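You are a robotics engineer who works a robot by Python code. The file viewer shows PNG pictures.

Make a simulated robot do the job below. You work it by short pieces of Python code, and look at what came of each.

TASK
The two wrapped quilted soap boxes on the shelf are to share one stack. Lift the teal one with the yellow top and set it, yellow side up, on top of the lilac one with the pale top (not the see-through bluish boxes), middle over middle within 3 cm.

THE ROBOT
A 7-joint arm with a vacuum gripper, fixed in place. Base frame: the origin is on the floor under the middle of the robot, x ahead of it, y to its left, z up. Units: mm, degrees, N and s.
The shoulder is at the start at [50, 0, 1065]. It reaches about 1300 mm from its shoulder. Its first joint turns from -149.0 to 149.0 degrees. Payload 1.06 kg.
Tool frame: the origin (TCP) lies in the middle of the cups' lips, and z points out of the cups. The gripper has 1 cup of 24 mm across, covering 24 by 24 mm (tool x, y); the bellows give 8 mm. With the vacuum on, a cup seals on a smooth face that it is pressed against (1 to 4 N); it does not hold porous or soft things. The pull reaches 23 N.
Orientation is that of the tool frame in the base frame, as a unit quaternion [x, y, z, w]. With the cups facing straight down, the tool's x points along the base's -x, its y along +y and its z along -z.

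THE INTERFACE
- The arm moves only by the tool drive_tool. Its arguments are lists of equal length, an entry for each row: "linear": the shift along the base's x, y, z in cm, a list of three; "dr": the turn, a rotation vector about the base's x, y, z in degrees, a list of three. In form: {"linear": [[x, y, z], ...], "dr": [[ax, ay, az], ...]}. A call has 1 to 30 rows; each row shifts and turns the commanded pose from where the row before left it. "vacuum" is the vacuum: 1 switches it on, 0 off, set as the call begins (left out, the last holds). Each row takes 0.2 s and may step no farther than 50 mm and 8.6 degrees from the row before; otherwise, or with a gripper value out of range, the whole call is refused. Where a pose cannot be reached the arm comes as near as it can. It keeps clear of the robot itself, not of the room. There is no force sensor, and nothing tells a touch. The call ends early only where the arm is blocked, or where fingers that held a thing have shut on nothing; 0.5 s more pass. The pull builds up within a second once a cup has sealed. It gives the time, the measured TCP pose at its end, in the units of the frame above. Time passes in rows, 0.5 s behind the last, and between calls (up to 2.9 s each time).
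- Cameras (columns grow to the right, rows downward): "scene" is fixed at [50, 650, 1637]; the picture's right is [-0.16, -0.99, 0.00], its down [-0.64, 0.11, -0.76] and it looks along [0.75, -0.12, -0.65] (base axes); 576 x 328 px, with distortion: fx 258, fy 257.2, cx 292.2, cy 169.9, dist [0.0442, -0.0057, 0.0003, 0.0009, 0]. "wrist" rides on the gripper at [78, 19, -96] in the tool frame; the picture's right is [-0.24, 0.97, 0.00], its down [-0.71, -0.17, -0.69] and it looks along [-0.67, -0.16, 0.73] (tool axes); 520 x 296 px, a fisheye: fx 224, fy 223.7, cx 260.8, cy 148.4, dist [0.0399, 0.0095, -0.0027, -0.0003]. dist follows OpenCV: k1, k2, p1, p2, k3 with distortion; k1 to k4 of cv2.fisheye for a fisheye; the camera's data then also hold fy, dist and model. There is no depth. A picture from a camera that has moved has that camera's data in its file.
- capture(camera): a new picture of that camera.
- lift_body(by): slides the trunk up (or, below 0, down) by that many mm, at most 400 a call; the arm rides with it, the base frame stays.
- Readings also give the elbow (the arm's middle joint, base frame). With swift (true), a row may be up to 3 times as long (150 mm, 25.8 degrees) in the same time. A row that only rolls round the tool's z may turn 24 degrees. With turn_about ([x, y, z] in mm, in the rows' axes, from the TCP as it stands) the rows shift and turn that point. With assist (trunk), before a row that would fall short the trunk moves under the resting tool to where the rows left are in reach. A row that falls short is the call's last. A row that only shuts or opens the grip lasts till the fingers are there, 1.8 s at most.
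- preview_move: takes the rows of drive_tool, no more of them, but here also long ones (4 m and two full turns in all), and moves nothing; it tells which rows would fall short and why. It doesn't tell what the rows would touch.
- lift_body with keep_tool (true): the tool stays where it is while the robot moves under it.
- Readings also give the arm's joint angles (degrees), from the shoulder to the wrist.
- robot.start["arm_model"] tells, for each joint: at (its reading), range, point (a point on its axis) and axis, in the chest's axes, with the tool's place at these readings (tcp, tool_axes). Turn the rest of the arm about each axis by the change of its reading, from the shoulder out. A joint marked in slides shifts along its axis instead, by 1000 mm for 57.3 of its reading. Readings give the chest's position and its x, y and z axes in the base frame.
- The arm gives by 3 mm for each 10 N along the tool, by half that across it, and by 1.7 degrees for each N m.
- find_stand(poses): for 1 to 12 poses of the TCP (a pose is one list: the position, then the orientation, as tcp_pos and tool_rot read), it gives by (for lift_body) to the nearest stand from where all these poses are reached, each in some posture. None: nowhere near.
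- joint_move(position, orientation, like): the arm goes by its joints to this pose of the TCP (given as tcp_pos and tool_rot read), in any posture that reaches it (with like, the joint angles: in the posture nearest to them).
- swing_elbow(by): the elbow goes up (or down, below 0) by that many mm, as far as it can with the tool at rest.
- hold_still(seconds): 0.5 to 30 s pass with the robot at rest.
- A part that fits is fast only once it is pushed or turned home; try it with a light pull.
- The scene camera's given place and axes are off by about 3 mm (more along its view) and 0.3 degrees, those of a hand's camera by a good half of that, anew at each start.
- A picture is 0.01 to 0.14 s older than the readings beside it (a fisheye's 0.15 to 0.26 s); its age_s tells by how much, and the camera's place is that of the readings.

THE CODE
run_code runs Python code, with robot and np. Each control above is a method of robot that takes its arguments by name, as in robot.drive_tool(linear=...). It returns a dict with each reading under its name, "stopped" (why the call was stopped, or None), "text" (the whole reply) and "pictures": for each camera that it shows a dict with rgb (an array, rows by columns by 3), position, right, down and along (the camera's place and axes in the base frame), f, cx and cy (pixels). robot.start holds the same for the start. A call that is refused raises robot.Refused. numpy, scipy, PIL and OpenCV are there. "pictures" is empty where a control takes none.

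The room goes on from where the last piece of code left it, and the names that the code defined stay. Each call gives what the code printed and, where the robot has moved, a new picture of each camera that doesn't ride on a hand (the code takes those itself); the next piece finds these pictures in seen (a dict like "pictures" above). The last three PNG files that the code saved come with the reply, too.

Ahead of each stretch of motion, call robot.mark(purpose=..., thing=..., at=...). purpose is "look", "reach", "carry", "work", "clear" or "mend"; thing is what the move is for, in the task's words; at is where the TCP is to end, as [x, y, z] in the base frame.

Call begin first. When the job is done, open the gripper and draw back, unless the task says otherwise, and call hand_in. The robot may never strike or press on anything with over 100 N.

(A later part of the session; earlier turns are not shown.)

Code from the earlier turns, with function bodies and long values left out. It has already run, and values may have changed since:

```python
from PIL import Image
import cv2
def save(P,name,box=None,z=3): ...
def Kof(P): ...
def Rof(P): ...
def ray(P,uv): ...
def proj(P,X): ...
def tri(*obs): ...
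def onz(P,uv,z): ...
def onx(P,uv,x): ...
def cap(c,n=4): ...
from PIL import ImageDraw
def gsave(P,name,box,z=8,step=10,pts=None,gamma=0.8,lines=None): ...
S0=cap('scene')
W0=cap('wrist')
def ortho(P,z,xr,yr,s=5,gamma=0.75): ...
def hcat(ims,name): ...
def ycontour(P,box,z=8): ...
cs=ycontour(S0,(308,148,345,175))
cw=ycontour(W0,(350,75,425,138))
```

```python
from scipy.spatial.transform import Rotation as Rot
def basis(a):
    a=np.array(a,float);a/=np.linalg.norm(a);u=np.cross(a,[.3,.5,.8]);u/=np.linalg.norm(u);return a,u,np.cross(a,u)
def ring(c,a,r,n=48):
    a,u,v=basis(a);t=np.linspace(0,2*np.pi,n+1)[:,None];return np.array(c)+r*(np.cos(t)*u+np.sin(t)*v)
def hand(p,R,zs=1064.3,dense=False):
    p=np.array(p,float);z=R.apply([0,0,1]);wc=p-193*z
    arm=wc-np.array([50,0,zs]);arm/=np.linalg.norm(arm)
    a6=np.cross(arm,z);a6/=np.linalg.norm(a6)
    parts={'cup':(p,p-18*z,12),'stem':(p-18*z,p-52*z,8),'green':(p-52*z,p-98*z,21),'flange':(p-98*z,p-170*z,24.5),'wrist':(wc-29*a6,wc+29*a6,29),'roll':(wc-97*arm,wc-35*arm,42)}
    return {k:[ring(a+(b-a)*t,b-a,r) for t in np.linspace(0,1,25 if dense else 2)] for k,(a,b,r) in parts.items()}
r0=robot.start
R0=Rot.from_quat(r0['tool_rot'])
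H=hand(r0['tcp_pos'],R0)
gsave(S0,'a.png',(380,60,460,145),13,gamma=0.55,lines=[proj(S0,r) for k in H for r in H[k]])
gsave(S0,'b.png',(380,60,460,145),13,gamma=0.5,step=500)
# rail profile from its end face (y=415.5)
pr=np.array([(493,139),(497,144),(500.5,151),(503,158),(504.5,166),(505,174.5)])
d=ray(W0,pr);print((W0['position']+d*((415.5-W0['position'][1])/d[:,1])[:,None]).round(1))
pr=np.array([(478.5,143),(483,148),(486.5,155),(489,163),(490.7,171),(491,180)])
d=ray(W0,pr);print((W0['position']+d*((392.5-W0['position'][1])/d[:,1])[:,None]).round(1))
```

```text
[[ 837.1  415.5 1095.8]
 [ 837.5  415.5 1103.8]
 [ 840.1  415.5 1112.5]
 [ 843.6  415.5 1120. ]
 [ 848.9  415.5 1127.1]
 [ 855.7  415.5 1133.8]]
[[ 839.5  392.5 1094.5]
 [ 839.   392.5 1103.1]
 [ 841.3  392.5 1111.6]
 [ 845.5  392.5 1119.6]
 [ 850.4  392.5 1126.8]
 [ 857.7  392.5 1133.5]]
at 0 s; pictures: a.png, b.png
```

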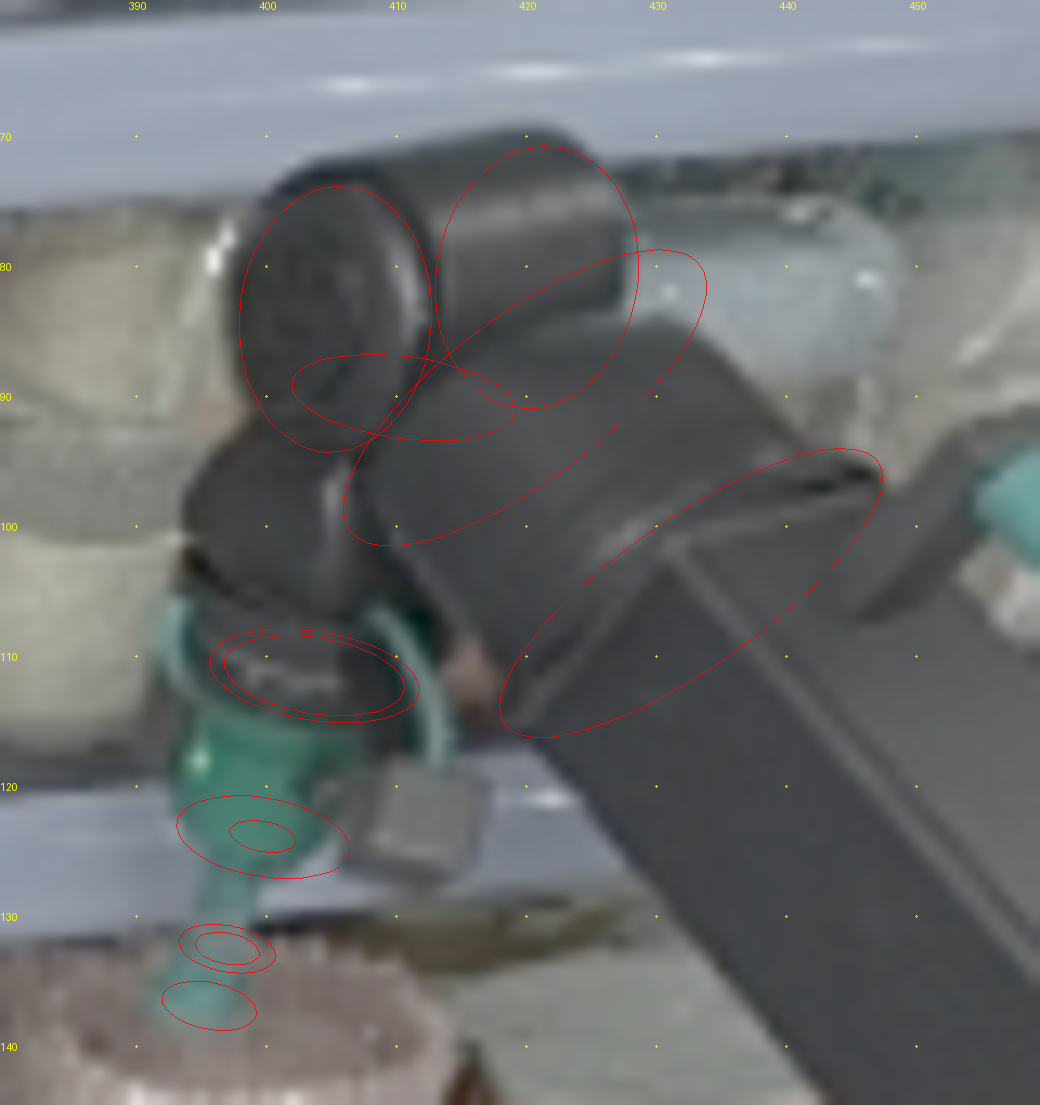

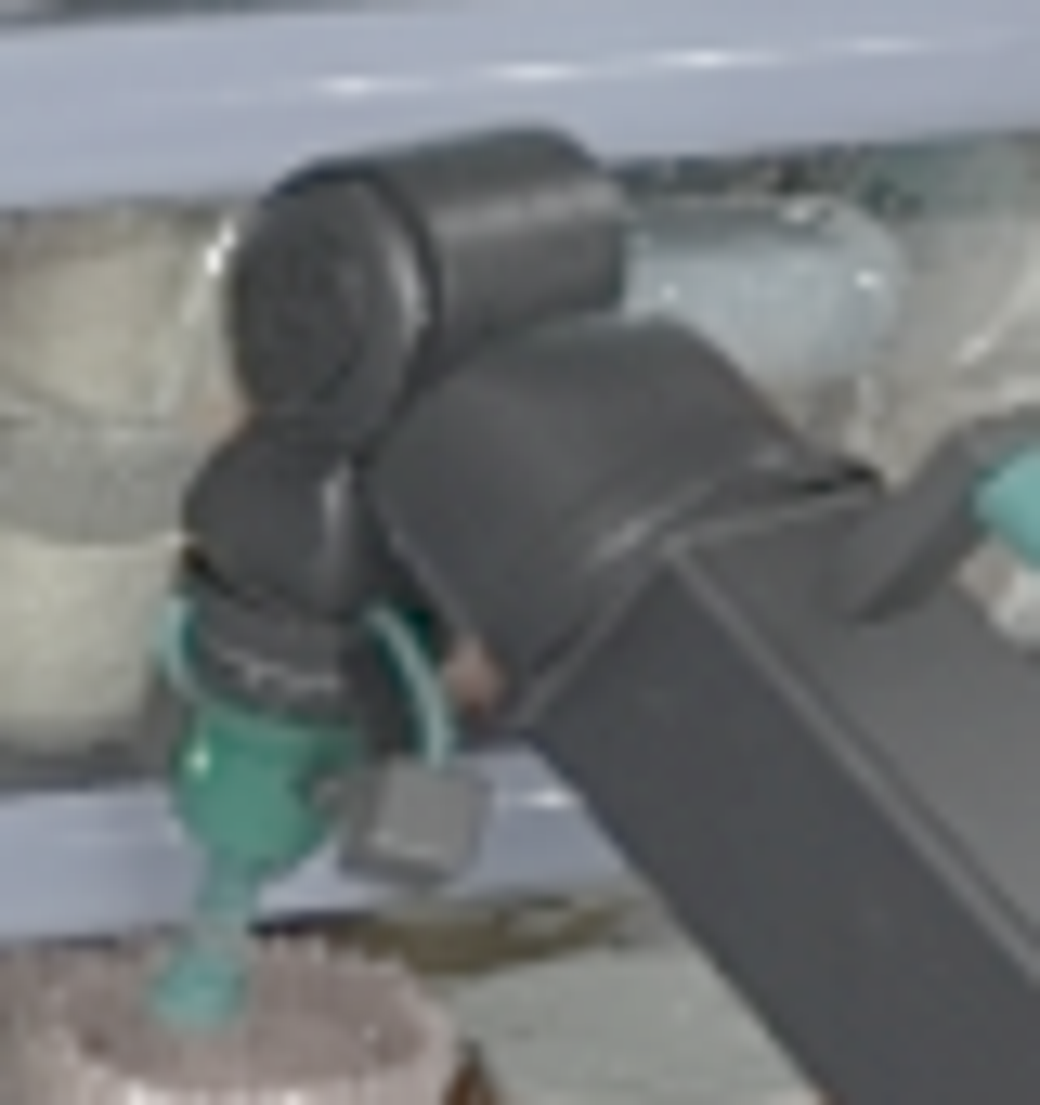

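```python
def hand(p,R,zs=1064.3,dense=False):
    p=np.array(p,float);z=R.apply([0,0,1]);wc=p-193*z
    arm=wc-np.array([50,0,zs]);arm/=np.linalg.norm(arm)
    a6=np.cross(arm,z);a6/=np.linalg.norm(a6)
    parts={'cup':(p,p-18*z,12),'stem':(p-18*z,p-52*z,8),'green':(p-52*z,p-92*z,21),'flange':(p-92*z,p-120*z,29),'motor':(p-120*z,p-160*z,MR),'wrist':(wc-30*a6,wc+30*a6,30),'roll':(wc-97*arm,wc-45*arm,42)}
    return {k:[ring(a+(b-a)*t,b-a,r) for t in np.linspace(0,1,25 if dense else 2)] for k,(a,b,r) in parts.items()}
MR=34
RAIL=np.array([(1200,1094),(837.5,1094),(837.5,1103),(840,1112),(844,1120),(849,1127),(856,1134),(858,1300)])
def sd(pts):
    q=pts[:,[0,2]];best=np.full(len(q),1e9)
    for a,b in zip(RAIL[:-1],RAIL[1:]):
        t=np.clip((q-a)@(b-a)/((b-a)@(b-a)),0,1);best=np.minimum(best,np.linalg.norm(q-a-t[:,None]*(b-a),axis=1))
    ins=(q[:,1]>1094)&(q[:,0]>np.interp(q[:,1],RAIL[1:,1],RAIL[1:,0]))
    return np.where(ins,-best,best)
def clear(p,R,full=False):
    H=hand(p,R,dense=True);c={k:round(float(sd(np.vstack(v)).min()),1) for k,v in H.items()}
    return c if full else min(c.items(),key=lambda kv:kv[1])
RD=Rot.from_quat([0,1,0,0])
def lean(t,yaw=0): return Rot.from_euler('y',-t,degrees=True)*Rot.from_euler('z',yaw,degrees=True)*RD
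for t in (22,24,25,26,28): print(t,clear((872,352,930),lean(t),True))
state={'p':np.array(r0['tcp_pos'],float),'R':R0}
def rows(poses):
    p,R=state['p'],state['R'];L=[];D=[]
    for q,Q in poses:
        L.append(((np.array(q)-p)/10).tolist());D.append((Q*R.inv()).as_rotvec(degrees=True).tolist());p,R=np.array(q,float),Q
    return L,D
def bez(ctrl,R1,n,ease=True):
    from math import comb
    C=np.array([state['p']]+[np.array(c,float) for c in ctrl]);m=len(C)-1
    rv=(R1*state['R'].inv()).as_rotvec();out=[]
    for i in range(1,n+1):
        s=i/n
        if ease:s=s*s*(3-2*s)
        out.append((sum(comb(m,k)*s**k*(1-s)**(m-k)*C[k] for k in range(m+1)),Rot.from_rotvec(rv*s)*state['R']))
    return out
def go(poses,**kw):
    L,D=rows(poses);r=robot.drive_tool(linear=L,dr=D,**kw)
    state['p'],state['R']=np.array(poses[-1][0],float),poses[-1][1];state['r']=r
    print(r['text']);print('stopped',r['stopped'],'err',(np.array(r['tcp_pos'])-state['p']).round(1),(Rot.from_quat(r['tool_rot'])*state['R'].inv()).as_rotvec(degrees=True).round(2))
    return r
P1=bez([(770,300,1060),(790,352,985),(845,352,962)],lean(25.5),14)
for p,R in P1:print(p.round(),clear(p,R))
L,D=rows(P1);print(robot.preview_move(linear=L,dr=D)['text'])
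```

```text
22 {'cup': 142.8, 'stem': 112.8, 'green': 70.8, 'flange': 41.9, 'motor': 2.9, 'wrist': -0.6, 'roll': 60.5}
24 {'cup': 142.7, 'stem': 113.2, 'green': 71.4, 'flange': 42.6, 'motor': 4.0, 'wrist': 4.9, 'roll': 66.5}
25 {'cup': 142.6, 'stem': 113.5, 'green': 71.7, 'flange': 43.0, 'motor': 5.2, 'wrist': 7.7, 'roll': 69.5}
26 {'cup': 142.6, 'stem': 113.8, 'green': 72.1, 'flange': 43.4, 'motor': 7.3, 'wrist': 10.7, 'roll': 72.5}
28 {'cup': 142.5, 'stem': 114.3, 'green': 72.9, 'flange': 44.4, 'motor': 12.6, 'wrist': 16.4, 'roll': 78.3}
[ 747.  173. 1129.] ('motor', 76.9)
[ 750.  188. 1120.] ('motor', 76.1)
[ 754.  211. 1106.] ('cup', 71.2)
[ 760.  237. 1089.] ('cup', 65.6)
[ 767.  263. 1070.] ('green', 59.9)
[ 775.  288. 1049.] ('green', 51.0)
[ 784.  309. 1029.] ('green', 45.7)
[ 794.  326. 1010.] ('flange', 40.2)
[805. 338. 994.] ('flange', 33.7)
[816. 346. 981.] ('flange', 30.4)
[827. 350. 972.] ('motor', 25.1)
[836. 352. 966.] ('motor', 19.7)
[843. 352. 963.] ('motor', 17.0)
[845. 352. 962.] ('motor', 16.1)
every row is in reach
at 0 s; pictures: scene
```

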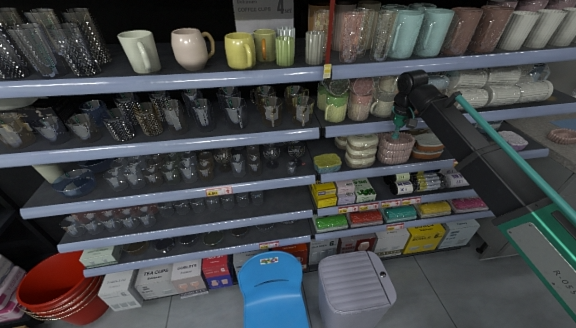

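```python
P1=bez([(770,300,1060),(790,352,985),(845,352,960)],lean(25),14)
robot.mark(purpose='reach',thing='teal soap box with the yellow top',at=[872,352,930])
r=go(P1)
robot.hold_still(seconds=0.5) if False else None
S1=cap('scene');W1=cap('wrist')
save(W1,'w.png')
H=hand(r['tcp_pos'],Rot.from_quat(r['tool_rot']),r['chest position'][2])
gsave(S1,'a.png',(295,110,385,195),12,gamma=0.6,lines=[proj(S1,q)+(-1,-1) for k in H for q in H[k]])
gsave(S1,'c.png',(430,95,560,175),11)
```

```text
time_s: 3.3
tcp_pos: [844.1, 351.2, 961.7]
tool_rot: [0.003, 0.977, 0.001, 0.215]
joint angles: [-26.2, 95.1, 8.4, 9.8, -11.1, -72.7, 27.6]
elbow: [673.2, 307.6, 1126.5]
joints allow a turn about the tool's z of: [140.0, -200.0]
trunk travel left (down, up): [-560.0, 150.0]
chest position: [0.0, 0.1, 1064.2]
chest axes: [[1.0, 0.0, 0.0], [0.0, 1.0, -0.0001], [0.0, 0.0001, 1.0]]
stopped None err [-0.9 -0.8  1.7] [ 0.19  0.18 -0.31]
at 3 s; pictures: scene, w.png, a.png, c.png
```

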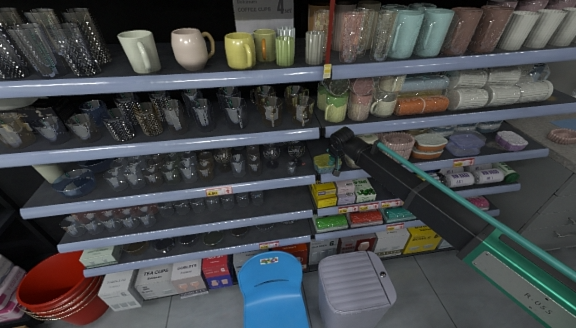

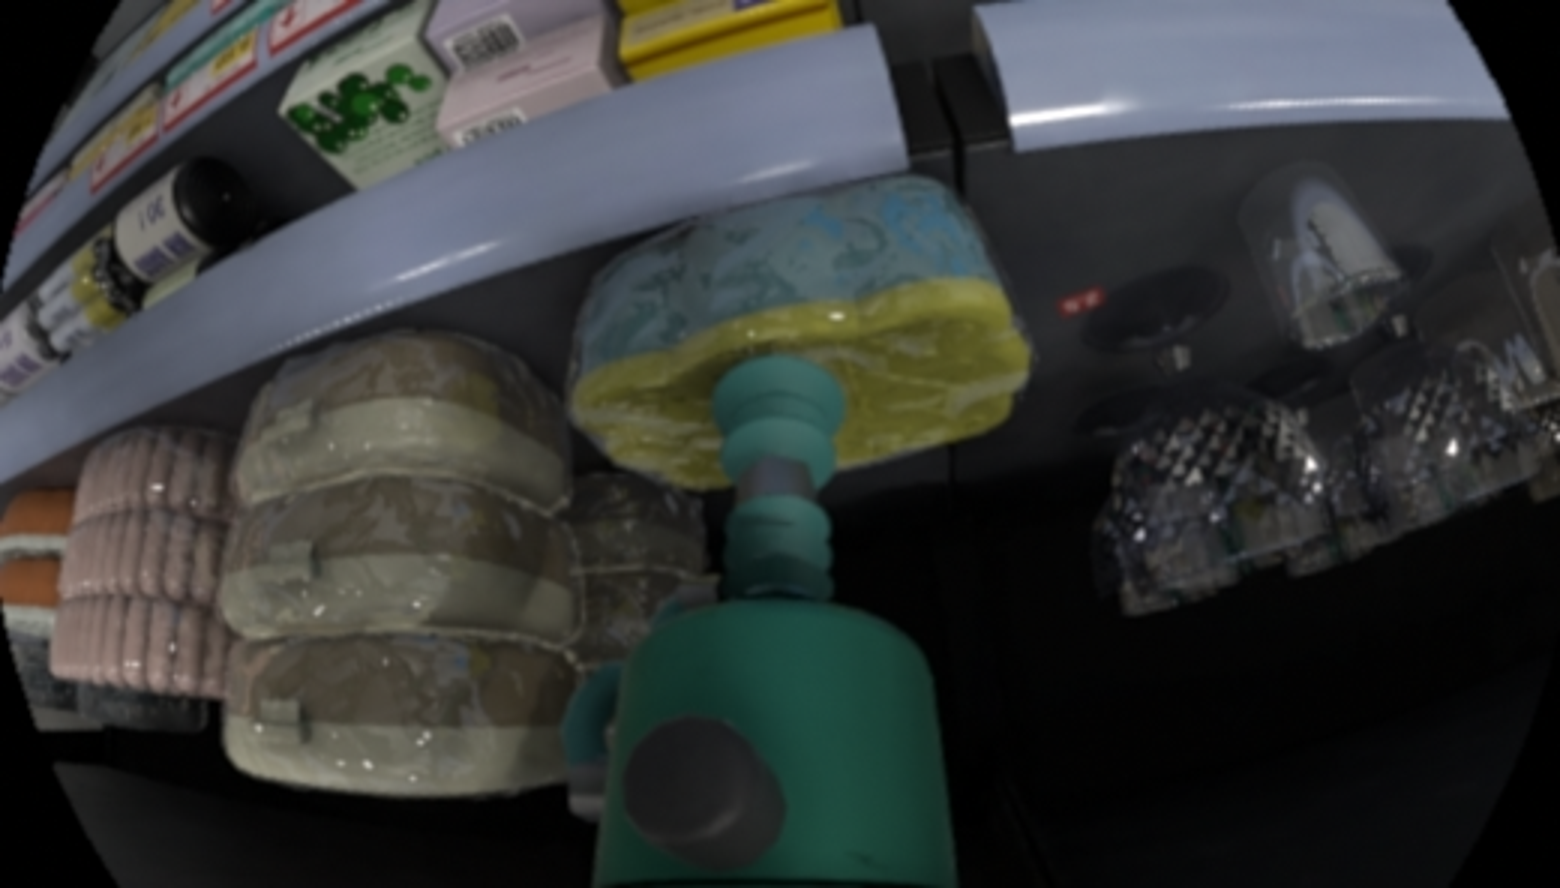

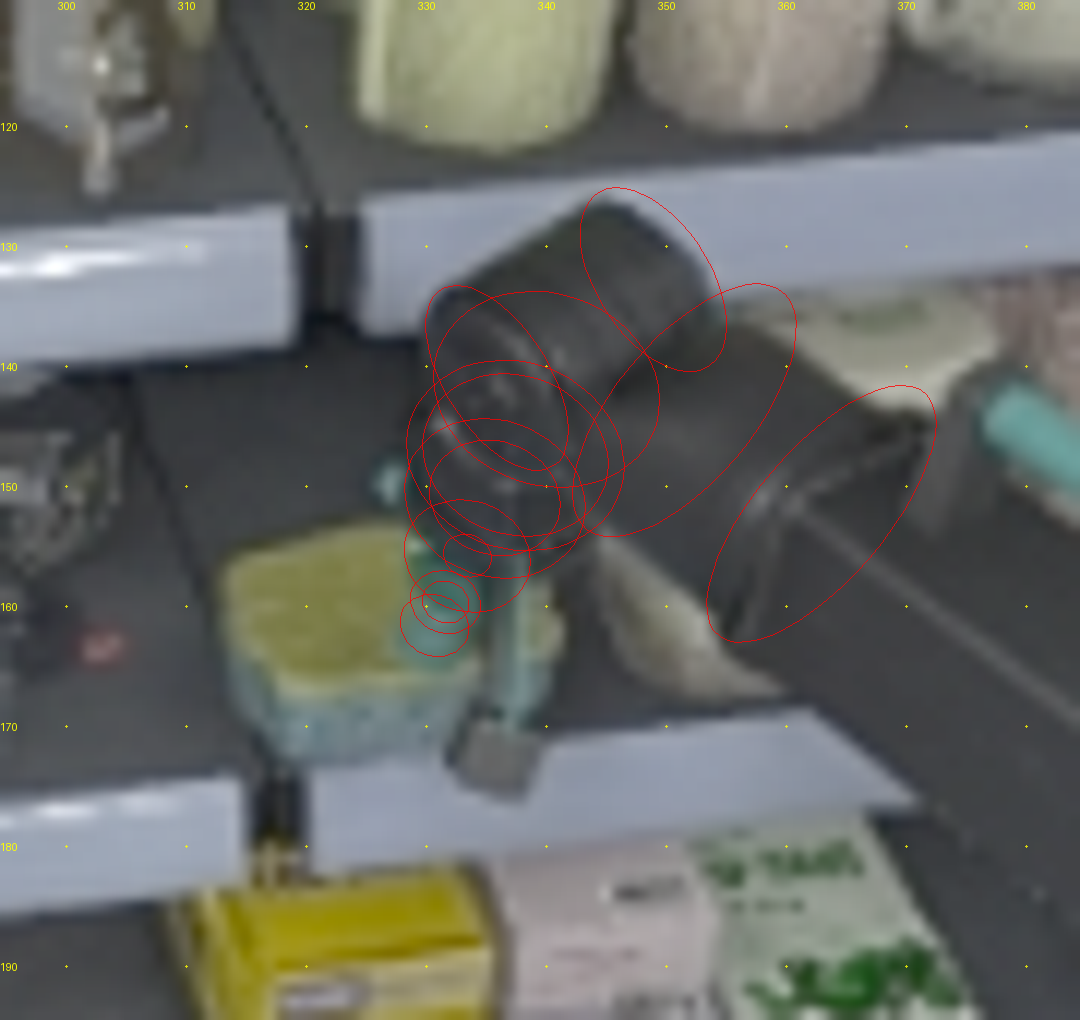

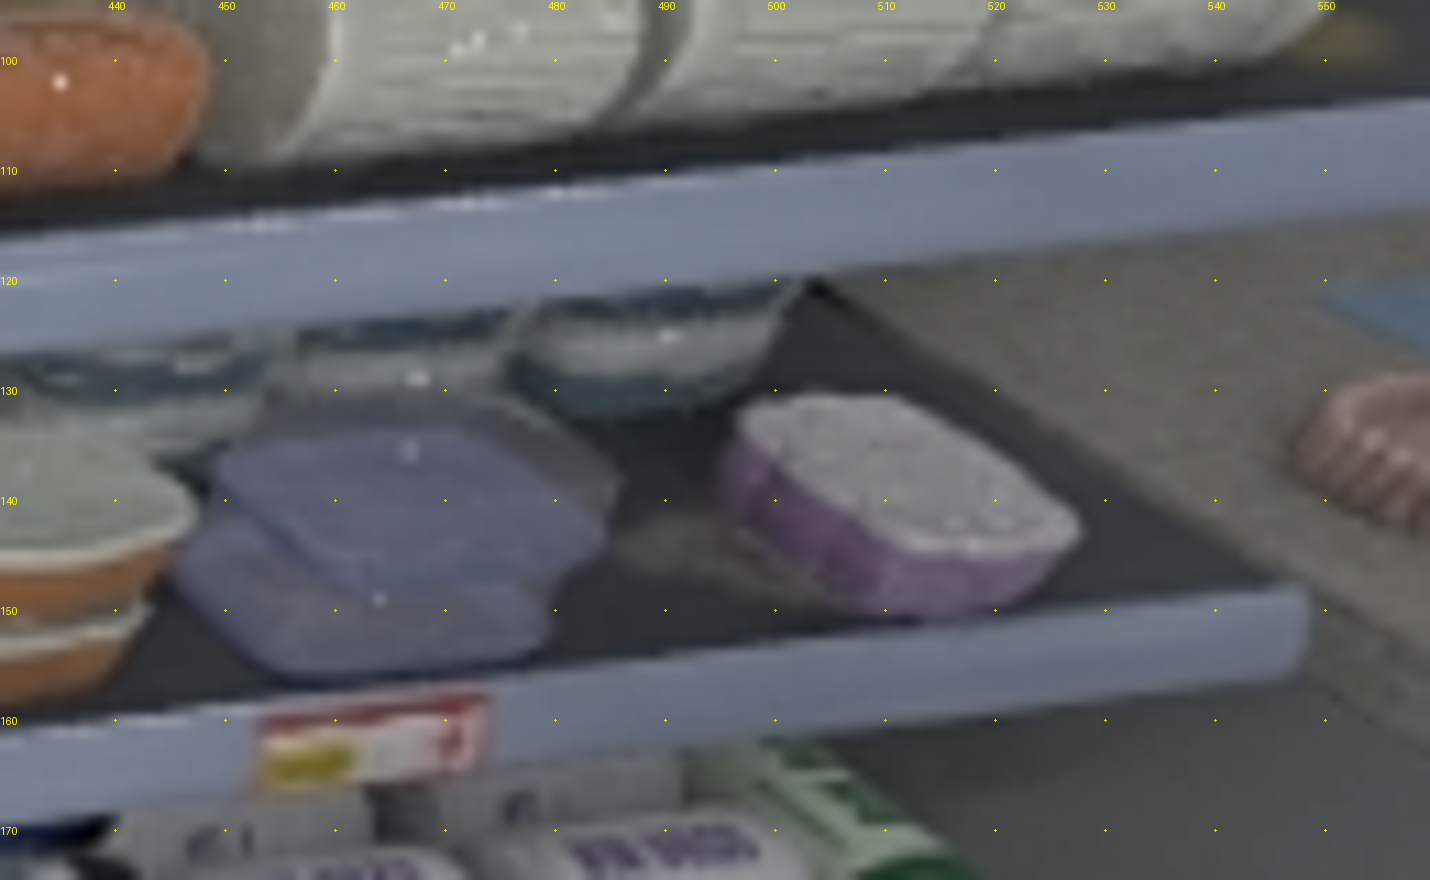

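```python
r1=r
def intool(P,r):
    R=Rot.from_quat(r['tool_rot']).inv();Q=dict(P)
    Q['position']=R.apply(P['position']-np.array(r['tcp_pos']))
    for k in('right','down','along'):Q[k]=R.apply(P[k])
    return Q
print('teal knob',tri((intool(S0,r0),(393.9,109.2)),(intool(S1,r1),(328,151))))
print('cam',tri((intool(S0,r0),(412.5,124)),(intool(S1,r1),(336.7,173.6))))
print('rail',tri((W0,(411.5,72.7)),(W1,(338,50.5))),tri((W0,(400,73.5)),(W1,(302.5,56))),tri((W0,(391.5,56)),(W1,(291,8.5))))
print('red',tri((W0,(418.5,107)),(W1,(360,100))))
gsave(W1,'a.png',(180,30,380,180),7)
hcat([ortho(P,933,(820,970),(275,430)) for P in (W0,W1)],'b.png')
hcat([ortho(P,z,(820,1020),(-640,-440),4) for P,z in ((S1,937),(W0,934))],'c.png')
```

```text
teal knob (array([   2.3,   38.3, -110.7]), [array([-0.1, -0. ]), array([0.1, 0. ])])
cam (array([  96.2,   25.6, -109.5]), [array([0.1, 0. ]), array([-0., -0.])])
rail (array([853.6, 411.8, 899.8]), [array([-0.3, -0.2]), array([0.7, 0.6])]) (array([850.1, 385.3, 903.1]), [array([-0.4, -0.4]), array([1.1, 1.1])]) (array([831.5, 385. , 870.1]), [array([-0.1, -0.1]), array([0.2, 0.3])])
red (array([934.4, 443.7, 896.8]), [array([-0.6, -0.3]), array([1.2, 0.7])])
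at 3 s; pictures: a.png, b.png, c.png
```

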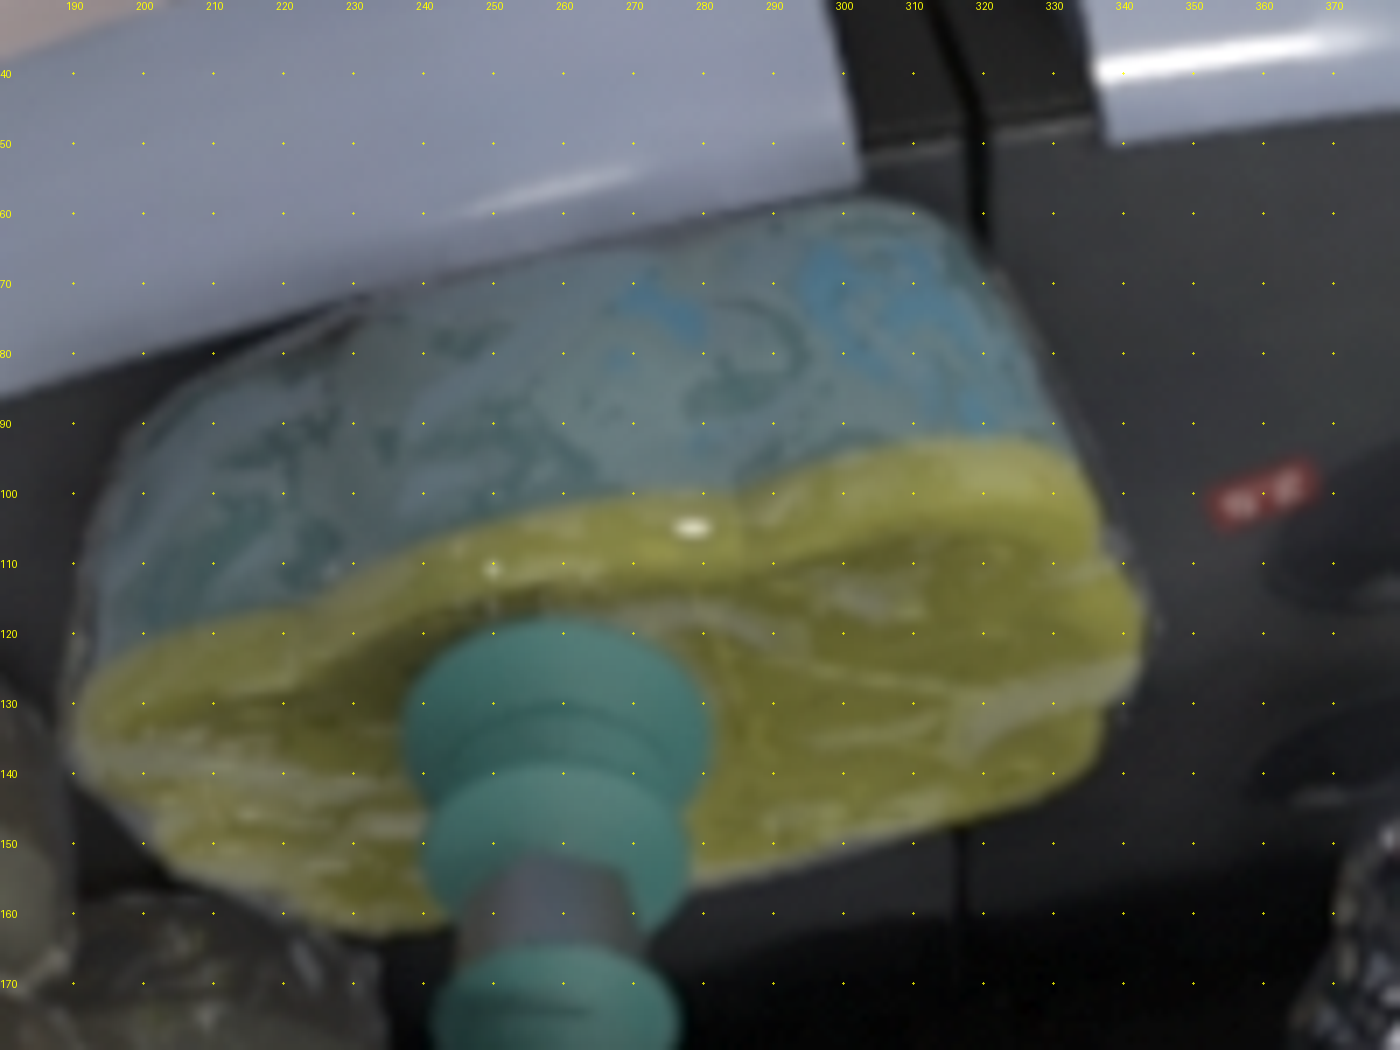

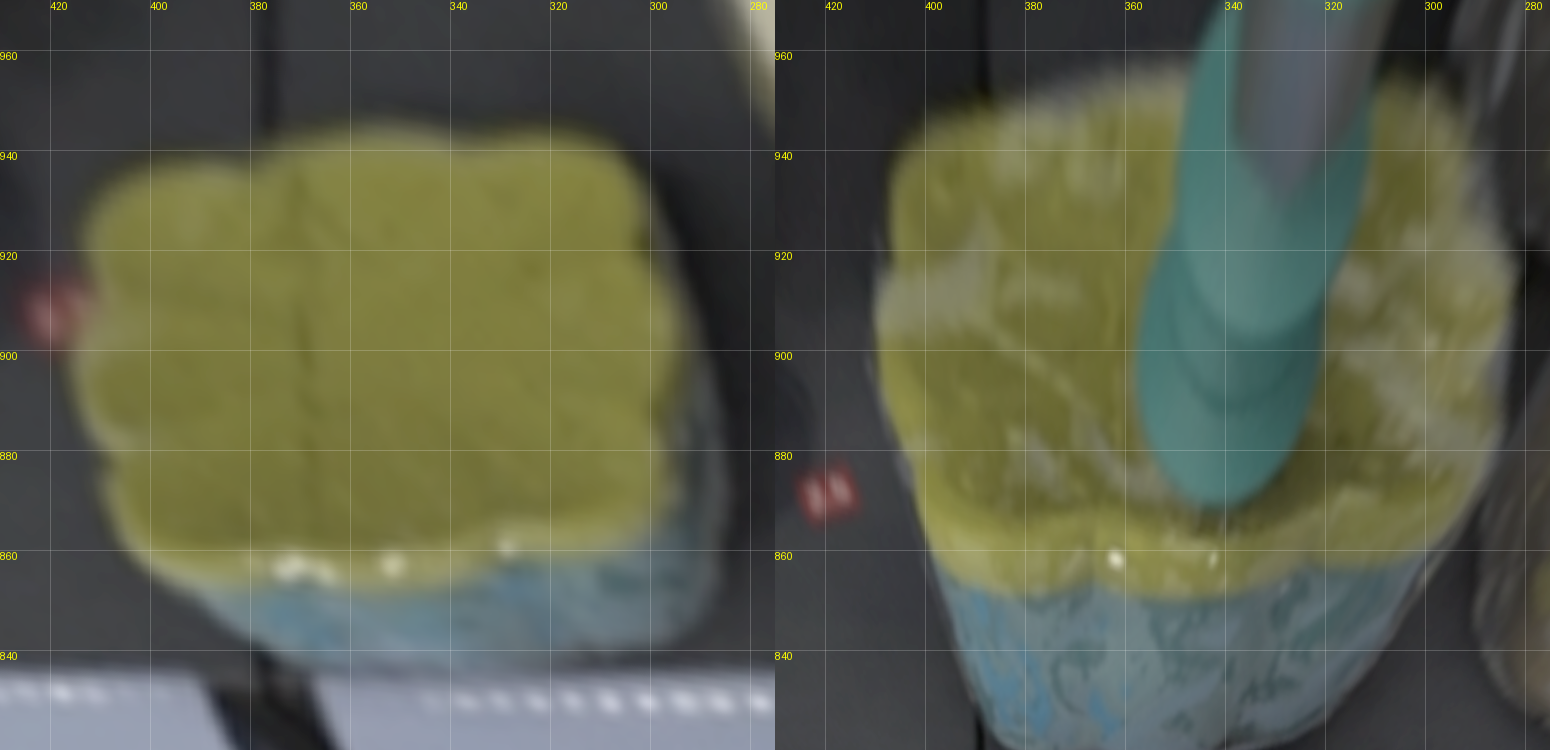

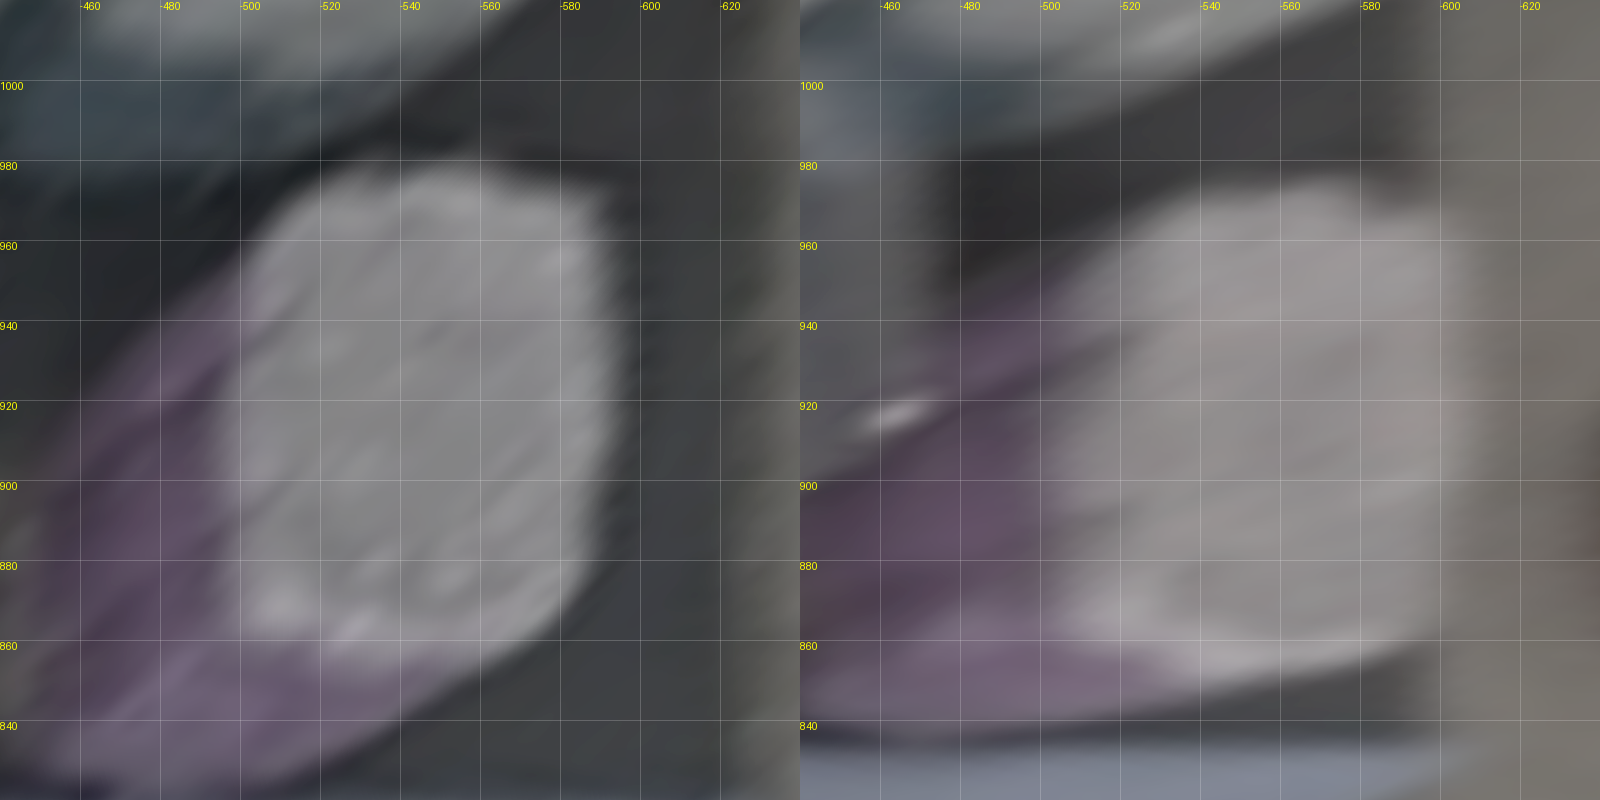

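```python
from scipy.optimize import least_squares
from scipy.ndimage import map_coordinates, gaussian_filter
def adj(P,dp,dw):
    Q=dict(P);R=Rot.from_rotvec(np.radians(dw));Q['position']=P['position']+dp
    for k in('right','down','along'):Q[k]=R.apply(P[k])
    return Q
def adjw(P,r,m,e):
    R=Rot.from_quat(r['tool_rot']);t=np.array(r['tcp_pos'])
    dp=R.apply(m[:3])+e[:3]+np.cross(np.radians(e[3:]),P['position']-t)
    return adj(P,dp,R.apply(m[3:])+e[3:])
def edge(P,x,z,ys,w=3):
    g=gaussian_filter(P['rgb'][...,2].astype(float),0.6);out=[]
    for y in ys:
        a=proj(P,(x,y,z));b=proj(P,(x,y+5,z));t=(b-a)/np.linalg.norm(b-a);n=np.array([-t[1],t[0]])
        if not(4<a[0]<g.shape[1]-4 and 4<a[1]<g.shape[0]-4):continue
        s=np.arange(-w,w+.01,.1);pr=np.mean([map_coordinates(g,(a+k*t+s[:,None]*n)[:,::-1].T,order=3) for k in(-1,0,1)],0)
        d=np.abs(np.gradient(pr));i=d.argmax()
        if 2<i<len(s)-3 and d[i]>2:out.append(a+s[i]*n)
    return np.array(out)
c=proj(intool(W1,r1),ring((0,0,0),(0,0,1),12,200));print('cup pred',c[:,0].min(),c[:,0].max(),c[:,1].min())
views={'W0':(W0,r0),'W1':(W1,r1)}
pts={'utR':{'S':(324.5,126.2),'W0':(491,180)},'ubR':{'S':(325,137.5),'W0':(478.5,143)},'utL':{'S':(318.7,126.5),'W0':(505,174.5)},'ubL':{'S':(319.3,138),'W0':(493,139)},
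'ltR':{'S':(320,173.8),'W0':(400,73.5),'W1':(302.8,56)},'lbR':{'S':(320.6,182.3),'W0':(391.5,56),'W1':(291,8.5)},'ltL':{'S':(314.7,174.2),'W0':(411.5,72.7),'W1':(338,50.5)},'red':{'S':(303,163.3),'W0':(418,107),'W1':(360,100)},'end':{'S':(548,147.5),'W0':(23,164.5)}}
lines={'ub':{'S':edge(S1,838,1096,list(range(430,1200,60))+list(range(-620,-340,40))),'W0':edge(W0,837,1095,list(range(-450,40,40))+list(range(245,380,20)))},
'ut':{'S':edge(S1,857,1135,list(range(430,1200,60))+list(range(-620,200,40))),'W0':edge(W0,857,1133,list(range(-350,60,40))+list(range(225,380,20)))},
'lt':{'S':edge(S1,857,896,list(range(430,1200,60))+list(range(-680,-100,40))),'W0':edge(W0,857,894,list(range(-500,280,40))+list(range(430,600,20))),'W1':edge(W1,856,898,list(range(120,300,20))+list(range(420,540,20)),5)}}
def bundle():
    vk=list(views);pk=list(pts);lk=list(lines)
    raw={'S':S1,**{k:views[k][0] for k in vk}}
    x0=np.r_[np.zeros(12+6*len(vk)),np.ravel([tri(*[(raw[c],u) for c,u in pts[k].items()])[0] for k in pk]),np.ravel([{'ub':(838,1095),'ut':(857,1133),'lt':(857,895),'lb':(838,860)}[k] for k in lk]),0]
    def un(x):
        C={'S':adj(S1,x[:3],x[3:6])}
        for i,k in enumerate(vk):C[k]=adjw(*views[k],x[6:12],x[12+6*i:18+6*i])
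        o=12+6*len(vk);return C,x[o:o+3*len(pk)].reshape(-1,3),x[o+3*len(pk):-1].reshape(-1,2),x[-1]
    def f(x):
        C,X,Ln,yaw=un(x)
        res=[x[:3]/3,x[3:6]/.25,x[6:9]/1.5,x[9:12]/.17]
        for i,k in enumerate(vk):res+=[x[12+6*i:15+6*i]/.6,x[15+6*i:18+6*i]/.2]
        for k,Xp in zip(pk,X):
            for c,u in pts[k].items():res.append((proj(C[c],Xp)-u)/(.35 if c=='S' else .6))
        dv=np.array([np.radians(yaw),1,0])
        for k,(lx,lz) in zip(lk,Ln):
            for c,u in lines[k].items():
                n=np.cross(np.array([lx,0,lz])-C[c]['position'],dv);n/=np.linalg.norm(n)
                res.append(ray(C[c],u)@n*240/.7)
        Wt=adj(intool(W1,r1),x[6:9],x[9:12]);c=proj(Wt,ring((0,0,0),(0,0,1),12,200))
        res.append(np.array([(c[:,0].min()+c[:,0].max())/2-259.3,(c[:,1].min()-117.5)/2])/.4)
        res.append((proj(C['S'],(746.3,166.5,1324.6))-(412,81.6))/.4)
        res.append((proj(C['S'],(746.3,166.5,1131.6))-(394.5,136.3))/.5)
        res.append((proj(C['S'],(844.6,351.6,961))-(330.9,162.3))/.5)
        return np.concatenate(res)
    o=least_squares(f,x0,loss='soft_l1');C,X,Ln,yaw=un(o.x)
    sdv=np.sqrt(np.diag(np.linalg.inv(o.jac.T@o.jac)))
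    print('cost',o.cost,len(o.fun));print(o.x[:12+6*len(vk)].reshape(-1,6).round(2))
    for k,v in zip(pk,X):print(k,v.round(1))
    print(dict(zip(lk,Ln.round(1).tolist())),'yaw',yaw,'sd',sdv[-7:].round(2))
    return C,o.x
C,xb=bundle()
for z in (932,935,938):
    print(z,[np.round(np.hstack(cv2.minAreaRect(onz(P,c,z)[:,:2].astype(np.float32))),1) for P,c in((C['S'],cs),(C['W0'],cw))])
hcat([ortho(P,936,(820,970),(275,430)) for P in (C['W0'],C['W1'])],'b.png')
```

```text
cup pred 241.03918973988095 284.71891755646624 121.19864624055103
cost 17.65215754022134 225
[[ 2.13 -1.37 -2.48 -0.   -0.12 -0.25]
 [-1.8   1.66 -0.38  0.07 -0.02 -0.02]
 [-0.06 -0.16 -0.25 -0.18 -0.03 -0.1 ]
 [-0.26  0.48 -0.24 -0.03  0.04  0.09]]
utR [ 855.6  389.3 1134.7]
ubR [ 837.7  389.1 1096.6]
utL [ 853.9  411.9 1135.2]
ubL [ 835.6  411.7 1097.8]
ltR [855.2 387.7 899. ]
lbR [836.8 387.6 864.3]
ltL [856.6 413.9 898.1]
red [940.  446.4 893.9]
end [ 857.1 -705.4  898.2]
{'ub': [843.9, 1092.0], 'ut': [845.3, 1139.7], 'lt': [857.4, 896.8]} yaw 0.020701129079585982 sd [12.97  9.97  9.74  5.26  2.36  2.29  0.21]
932 [array([902.1, 348.8,  91.2, 116.9,   6.2]), array([9.007e+02, 3.552e+02, 9.020e+01, 1.207e+02, 1.000e-01])]
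935 [array([898.5, 350. ,  90.8, 116.4,   6.2]), array([8.983e+02, 3.535e+02, 8.930e+01, 1.194e+02, 1.000e-01])]
938 [array([894.9, 351.3,  90.4, 115.9,   6.2]), array([8.960e+02, 3.518e+02, 8.840e+01, 1.182e+02, 1.000e-01])]
at 3 s; pictures: b.png
```

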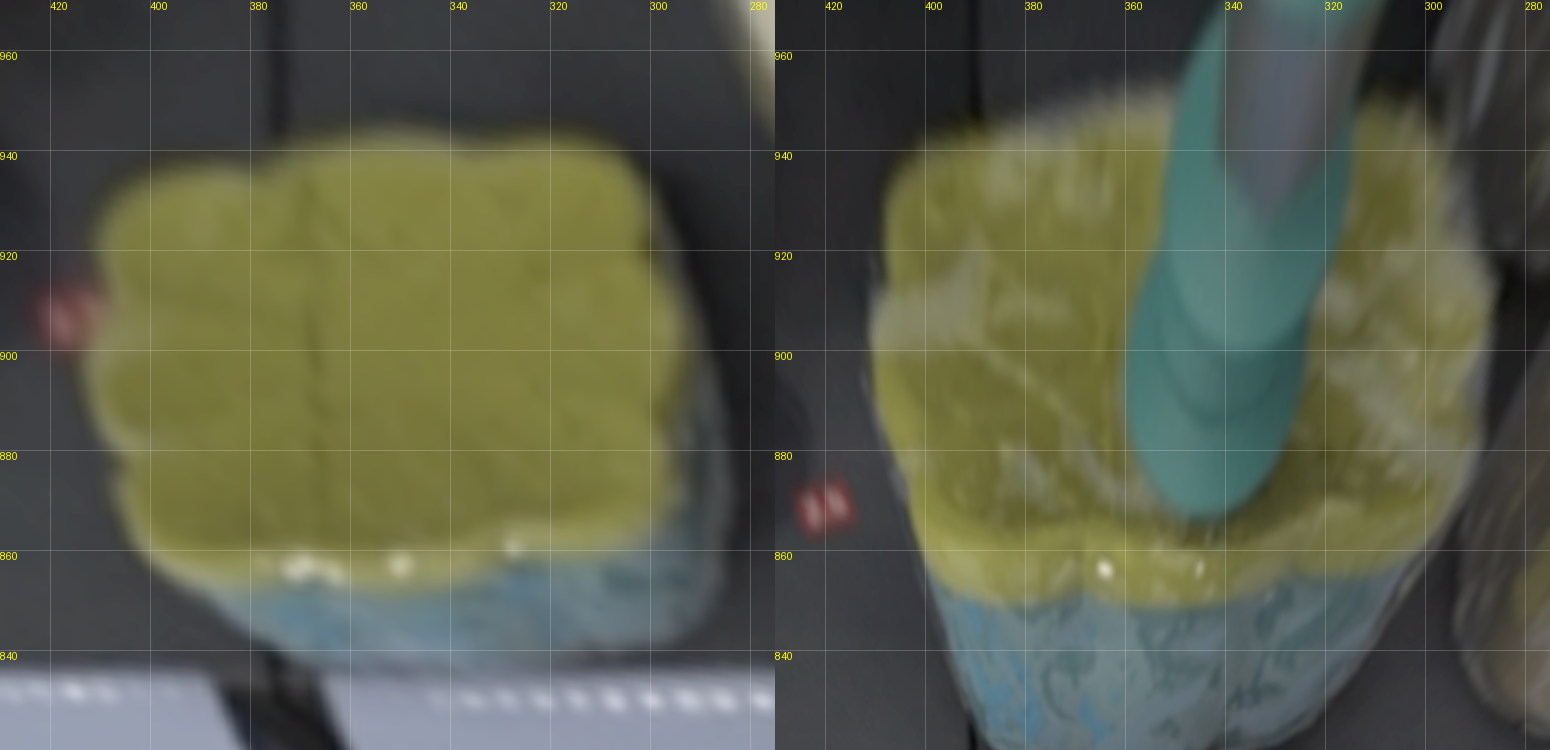

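```python
RAIL=np.array([(1200,1096),(836.5,1096),(836.5,1104),(839,1113),(843,1121),(848,1128),(855,1135),(858,1300)])
P2=bez([(866,350,954),(870,349.5,950),(873,349.5,935)],lean(24),7)
for p,R in P2:print(p.round(),clear(p,R))
robot.mark(purpose='reach',thing='teal soap box with the yellow top',at=[873,349.5,935])
r2=go(P2,vacuum=1)
S2=cap('scene');W2=cap('wrist')
print(robot.capture(camera='wrist')['text'])
gsave(W2,'a.png',(150,30,380,220),6)
gsave(S2,'b.png',(295,110,385,195),10,gamma=0.6)
```

```text
[848. 352. 959.] ('motor', 13.1)
[856. 351. 957.] ('motor', 7.2)
[863. 350. 953.] ('motor', 1.7)
[868. 350. 948.] ('motor', -1.9)
[871. 350. 943.] ('motor', -1.9)
[872. 350. 937.] ('motor', -1.9)
[873. 350. 935.] ('motor', -1.9)
time_s: 5.2
tcp_pos: [866.0, 349.9, 938.6]
tool_rot: [-0.001, 0.978, -0.002, 0.21]
joint angles: [-25.2, 93.3, 9.1, 10.4, -10.7, -71.7, 26.5]
elbow: [699.1, 305.8, 1106.5]
joints allow a turn about the tool's z of: [140.0, -190.0]
trunk travel left (down, up): [-560.0, 150.0]
chest position: [-3.2, -0.1, 1064.4]
chest axes: [[1.0, 0.0014, 0.0034], [-0.0014, 1.0, -0.0003], [-0.0034, 0.0003, 1.0]]
stopped None err [-7.   0.4  3.6] [-0.25 -0.24  0.06]
taken
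at 5 s; pictures: scene, a.png, b.png
```

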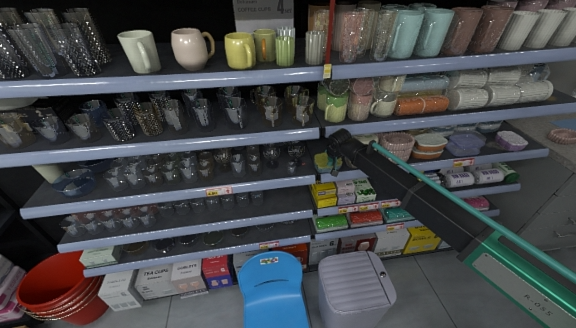

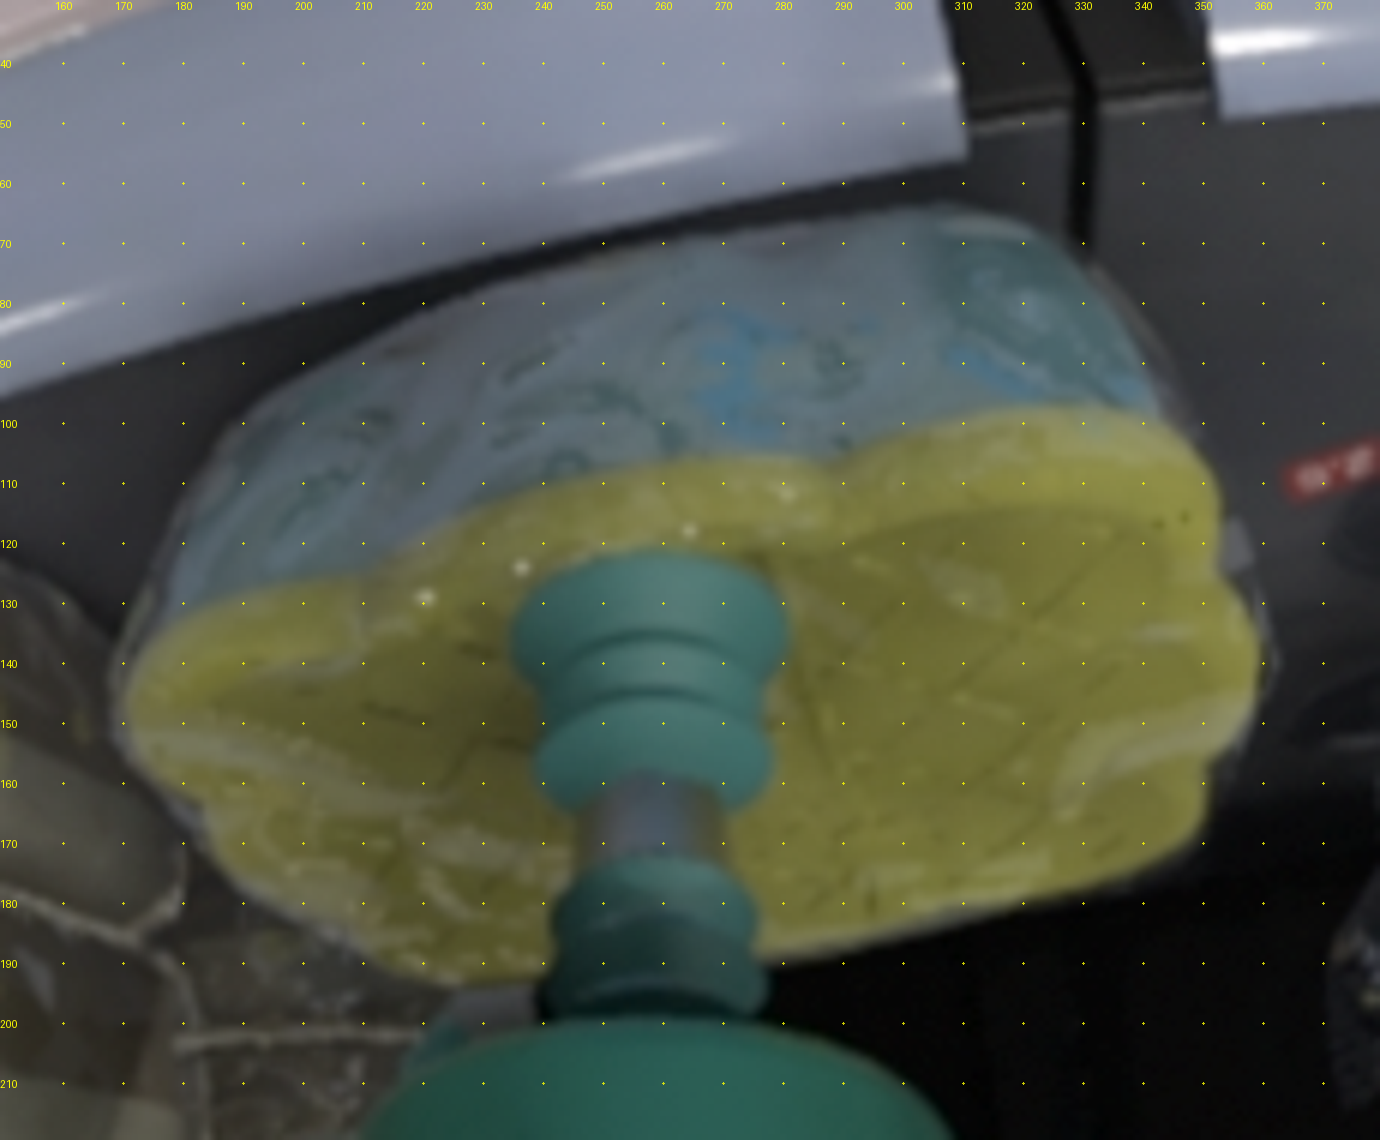

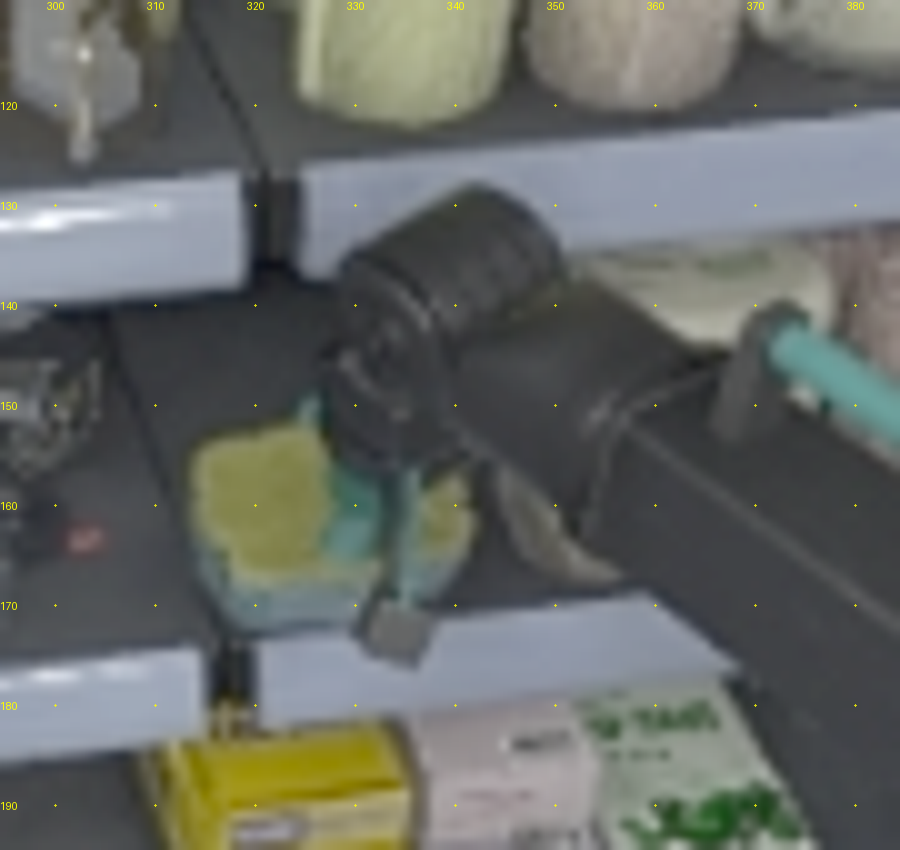

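```python
def cw_(P,r): return adjw(P,r,xb[6:12],np.zeros(6))
Q=cw_(W2,r2)
print('rail check',proj(Q,(855.2,387.7,899)),proj(Q,(856.6,413.9,898.1)),proj(Q,(940,446.4,893.9)))
for x in (930,935,940): print('far edge',onx(Q,(282,189),x).round(1))
for x in (850,853,856): print('front top edge',onx(Q,(262,119.5),x).round(1))
print('lip',onz(Q,(257,121),938).round(1))
MR=38
print(clear(r2['tcp_pos'],Rot.from_quat(r2['tool_rot']),True))
P3=bez([(858,350,938),(858,350,946),(856,350,956)],lean(28),5,ease=False)
for p,R in P3:print(p.round(),clear(p,R))
```

```text
rail check [310.11272239  52.87802937] [351.73164692  47.26482031] [371.76624376 105.78030016]
far edge [930.  352.8 959. ]
far edge [935.  352.3 957.9]
far edge [940.  351.8 956.8]
front top edge [850.  355.6 941.4]
front top edge [853.  355.2 939.6]
front top edge [856.  354.7 937.9]
lip [856.3 352.  938. ]
{'cup': 136.1, 'stem': 106.7, 'green': 64.9, 'flange': 36.1, 'motor': -2.0, 'wrist': 12.2, 'roll': 72.1}
[866. 350. 937.] ('motor', 2.1)
[861. 350. 941.] ('motor', 6.9)
[859. 350. 945.] ('motor', 9.4)
[857. 350. 950.] ('motor', 10.3)
[856. 350. 956.] ('motor', 10.5)
at 5 s; pictures: none, as the robot has not moved
```

```python
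P3=bez([(858,350,940),(860,350,950),(853,350,960)],lean(27),6,ease=False)
assert min(clear(p,R)[1] for p,R in P3)>-0.5
robot.mark(purpose='carry',thing='teal soap box with the yellow top',at=[853,350,960])
r3=go(P3)
S3=cap('scene');W3=cap('wrist')
gsave(W3,'a.png',(130,0,400,230),5)
gsave(S3,'b.png',(295,110,385,195),10,gamma=0.6)
```

```text
Traceback (most recent call last):
  File "code12", line 2, in <module>
    assert min(clear(p,R)[1] for p,R in P3)>-0.5
           ^^^^^^^^^^^^^^^^^^^^^^^^^^^^^^^^^^^^^
AssertionError
at 5 s; pictures: none, as the robot has not moved
```

```python
P3=[(np.array(p,float),lean(t)) for p,t in [((864,350,937),25),((860,350,941),26),((858,350,947),27),((856,350,953),27.5),((854,350,958),28),((853,350,960),28)]]
print([clear(p,R)[1] for p,R in P3])
assert min(clear(p,R)[1] for p,R in P3)>1
robot.mark(purpose='carry',thing='teal soap box with the yellow top',at=[853,350,960])
r3=go(P3)
S3=cap('scene');W3=cap('wrist')
gsave(W3,'a.png',(130,0,400,230),5)
gsave(S3,'b.png',(295,110,385,195),10,gamma=0.6)
```

```text
[4.4, 8.8, 10.5, 10.8, 11.3, 11.3]
time_s: 6.8
tcp_pos: [852.6, 350.0, 959.9]
tool_rot: [0.0, 0.97, -0.001, 0.241]
joint angles: [-26.1, 94.7, 8.4, 9.8, -12.8, -69.9, 27.9]
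elbow: [676.3, 305.1, 1123.6]
joints allow a turn about the tool's z of: [140.0, -200.0]
trunk travel left (down, up): [-560.0, 150.0]
chest position: [-0.3, 0.1, 1064.3]
chest axes: [[1.0, 0.0002, 0.0], [-0.0002, 1.0, -0.0001], [0.0, 0.0001, 1.0]]
stopped None err [-0.4  0.  -0.1] [-0.11  0.09 -0.03]
at 7 s; pictures: scene, a.png, b.png
```

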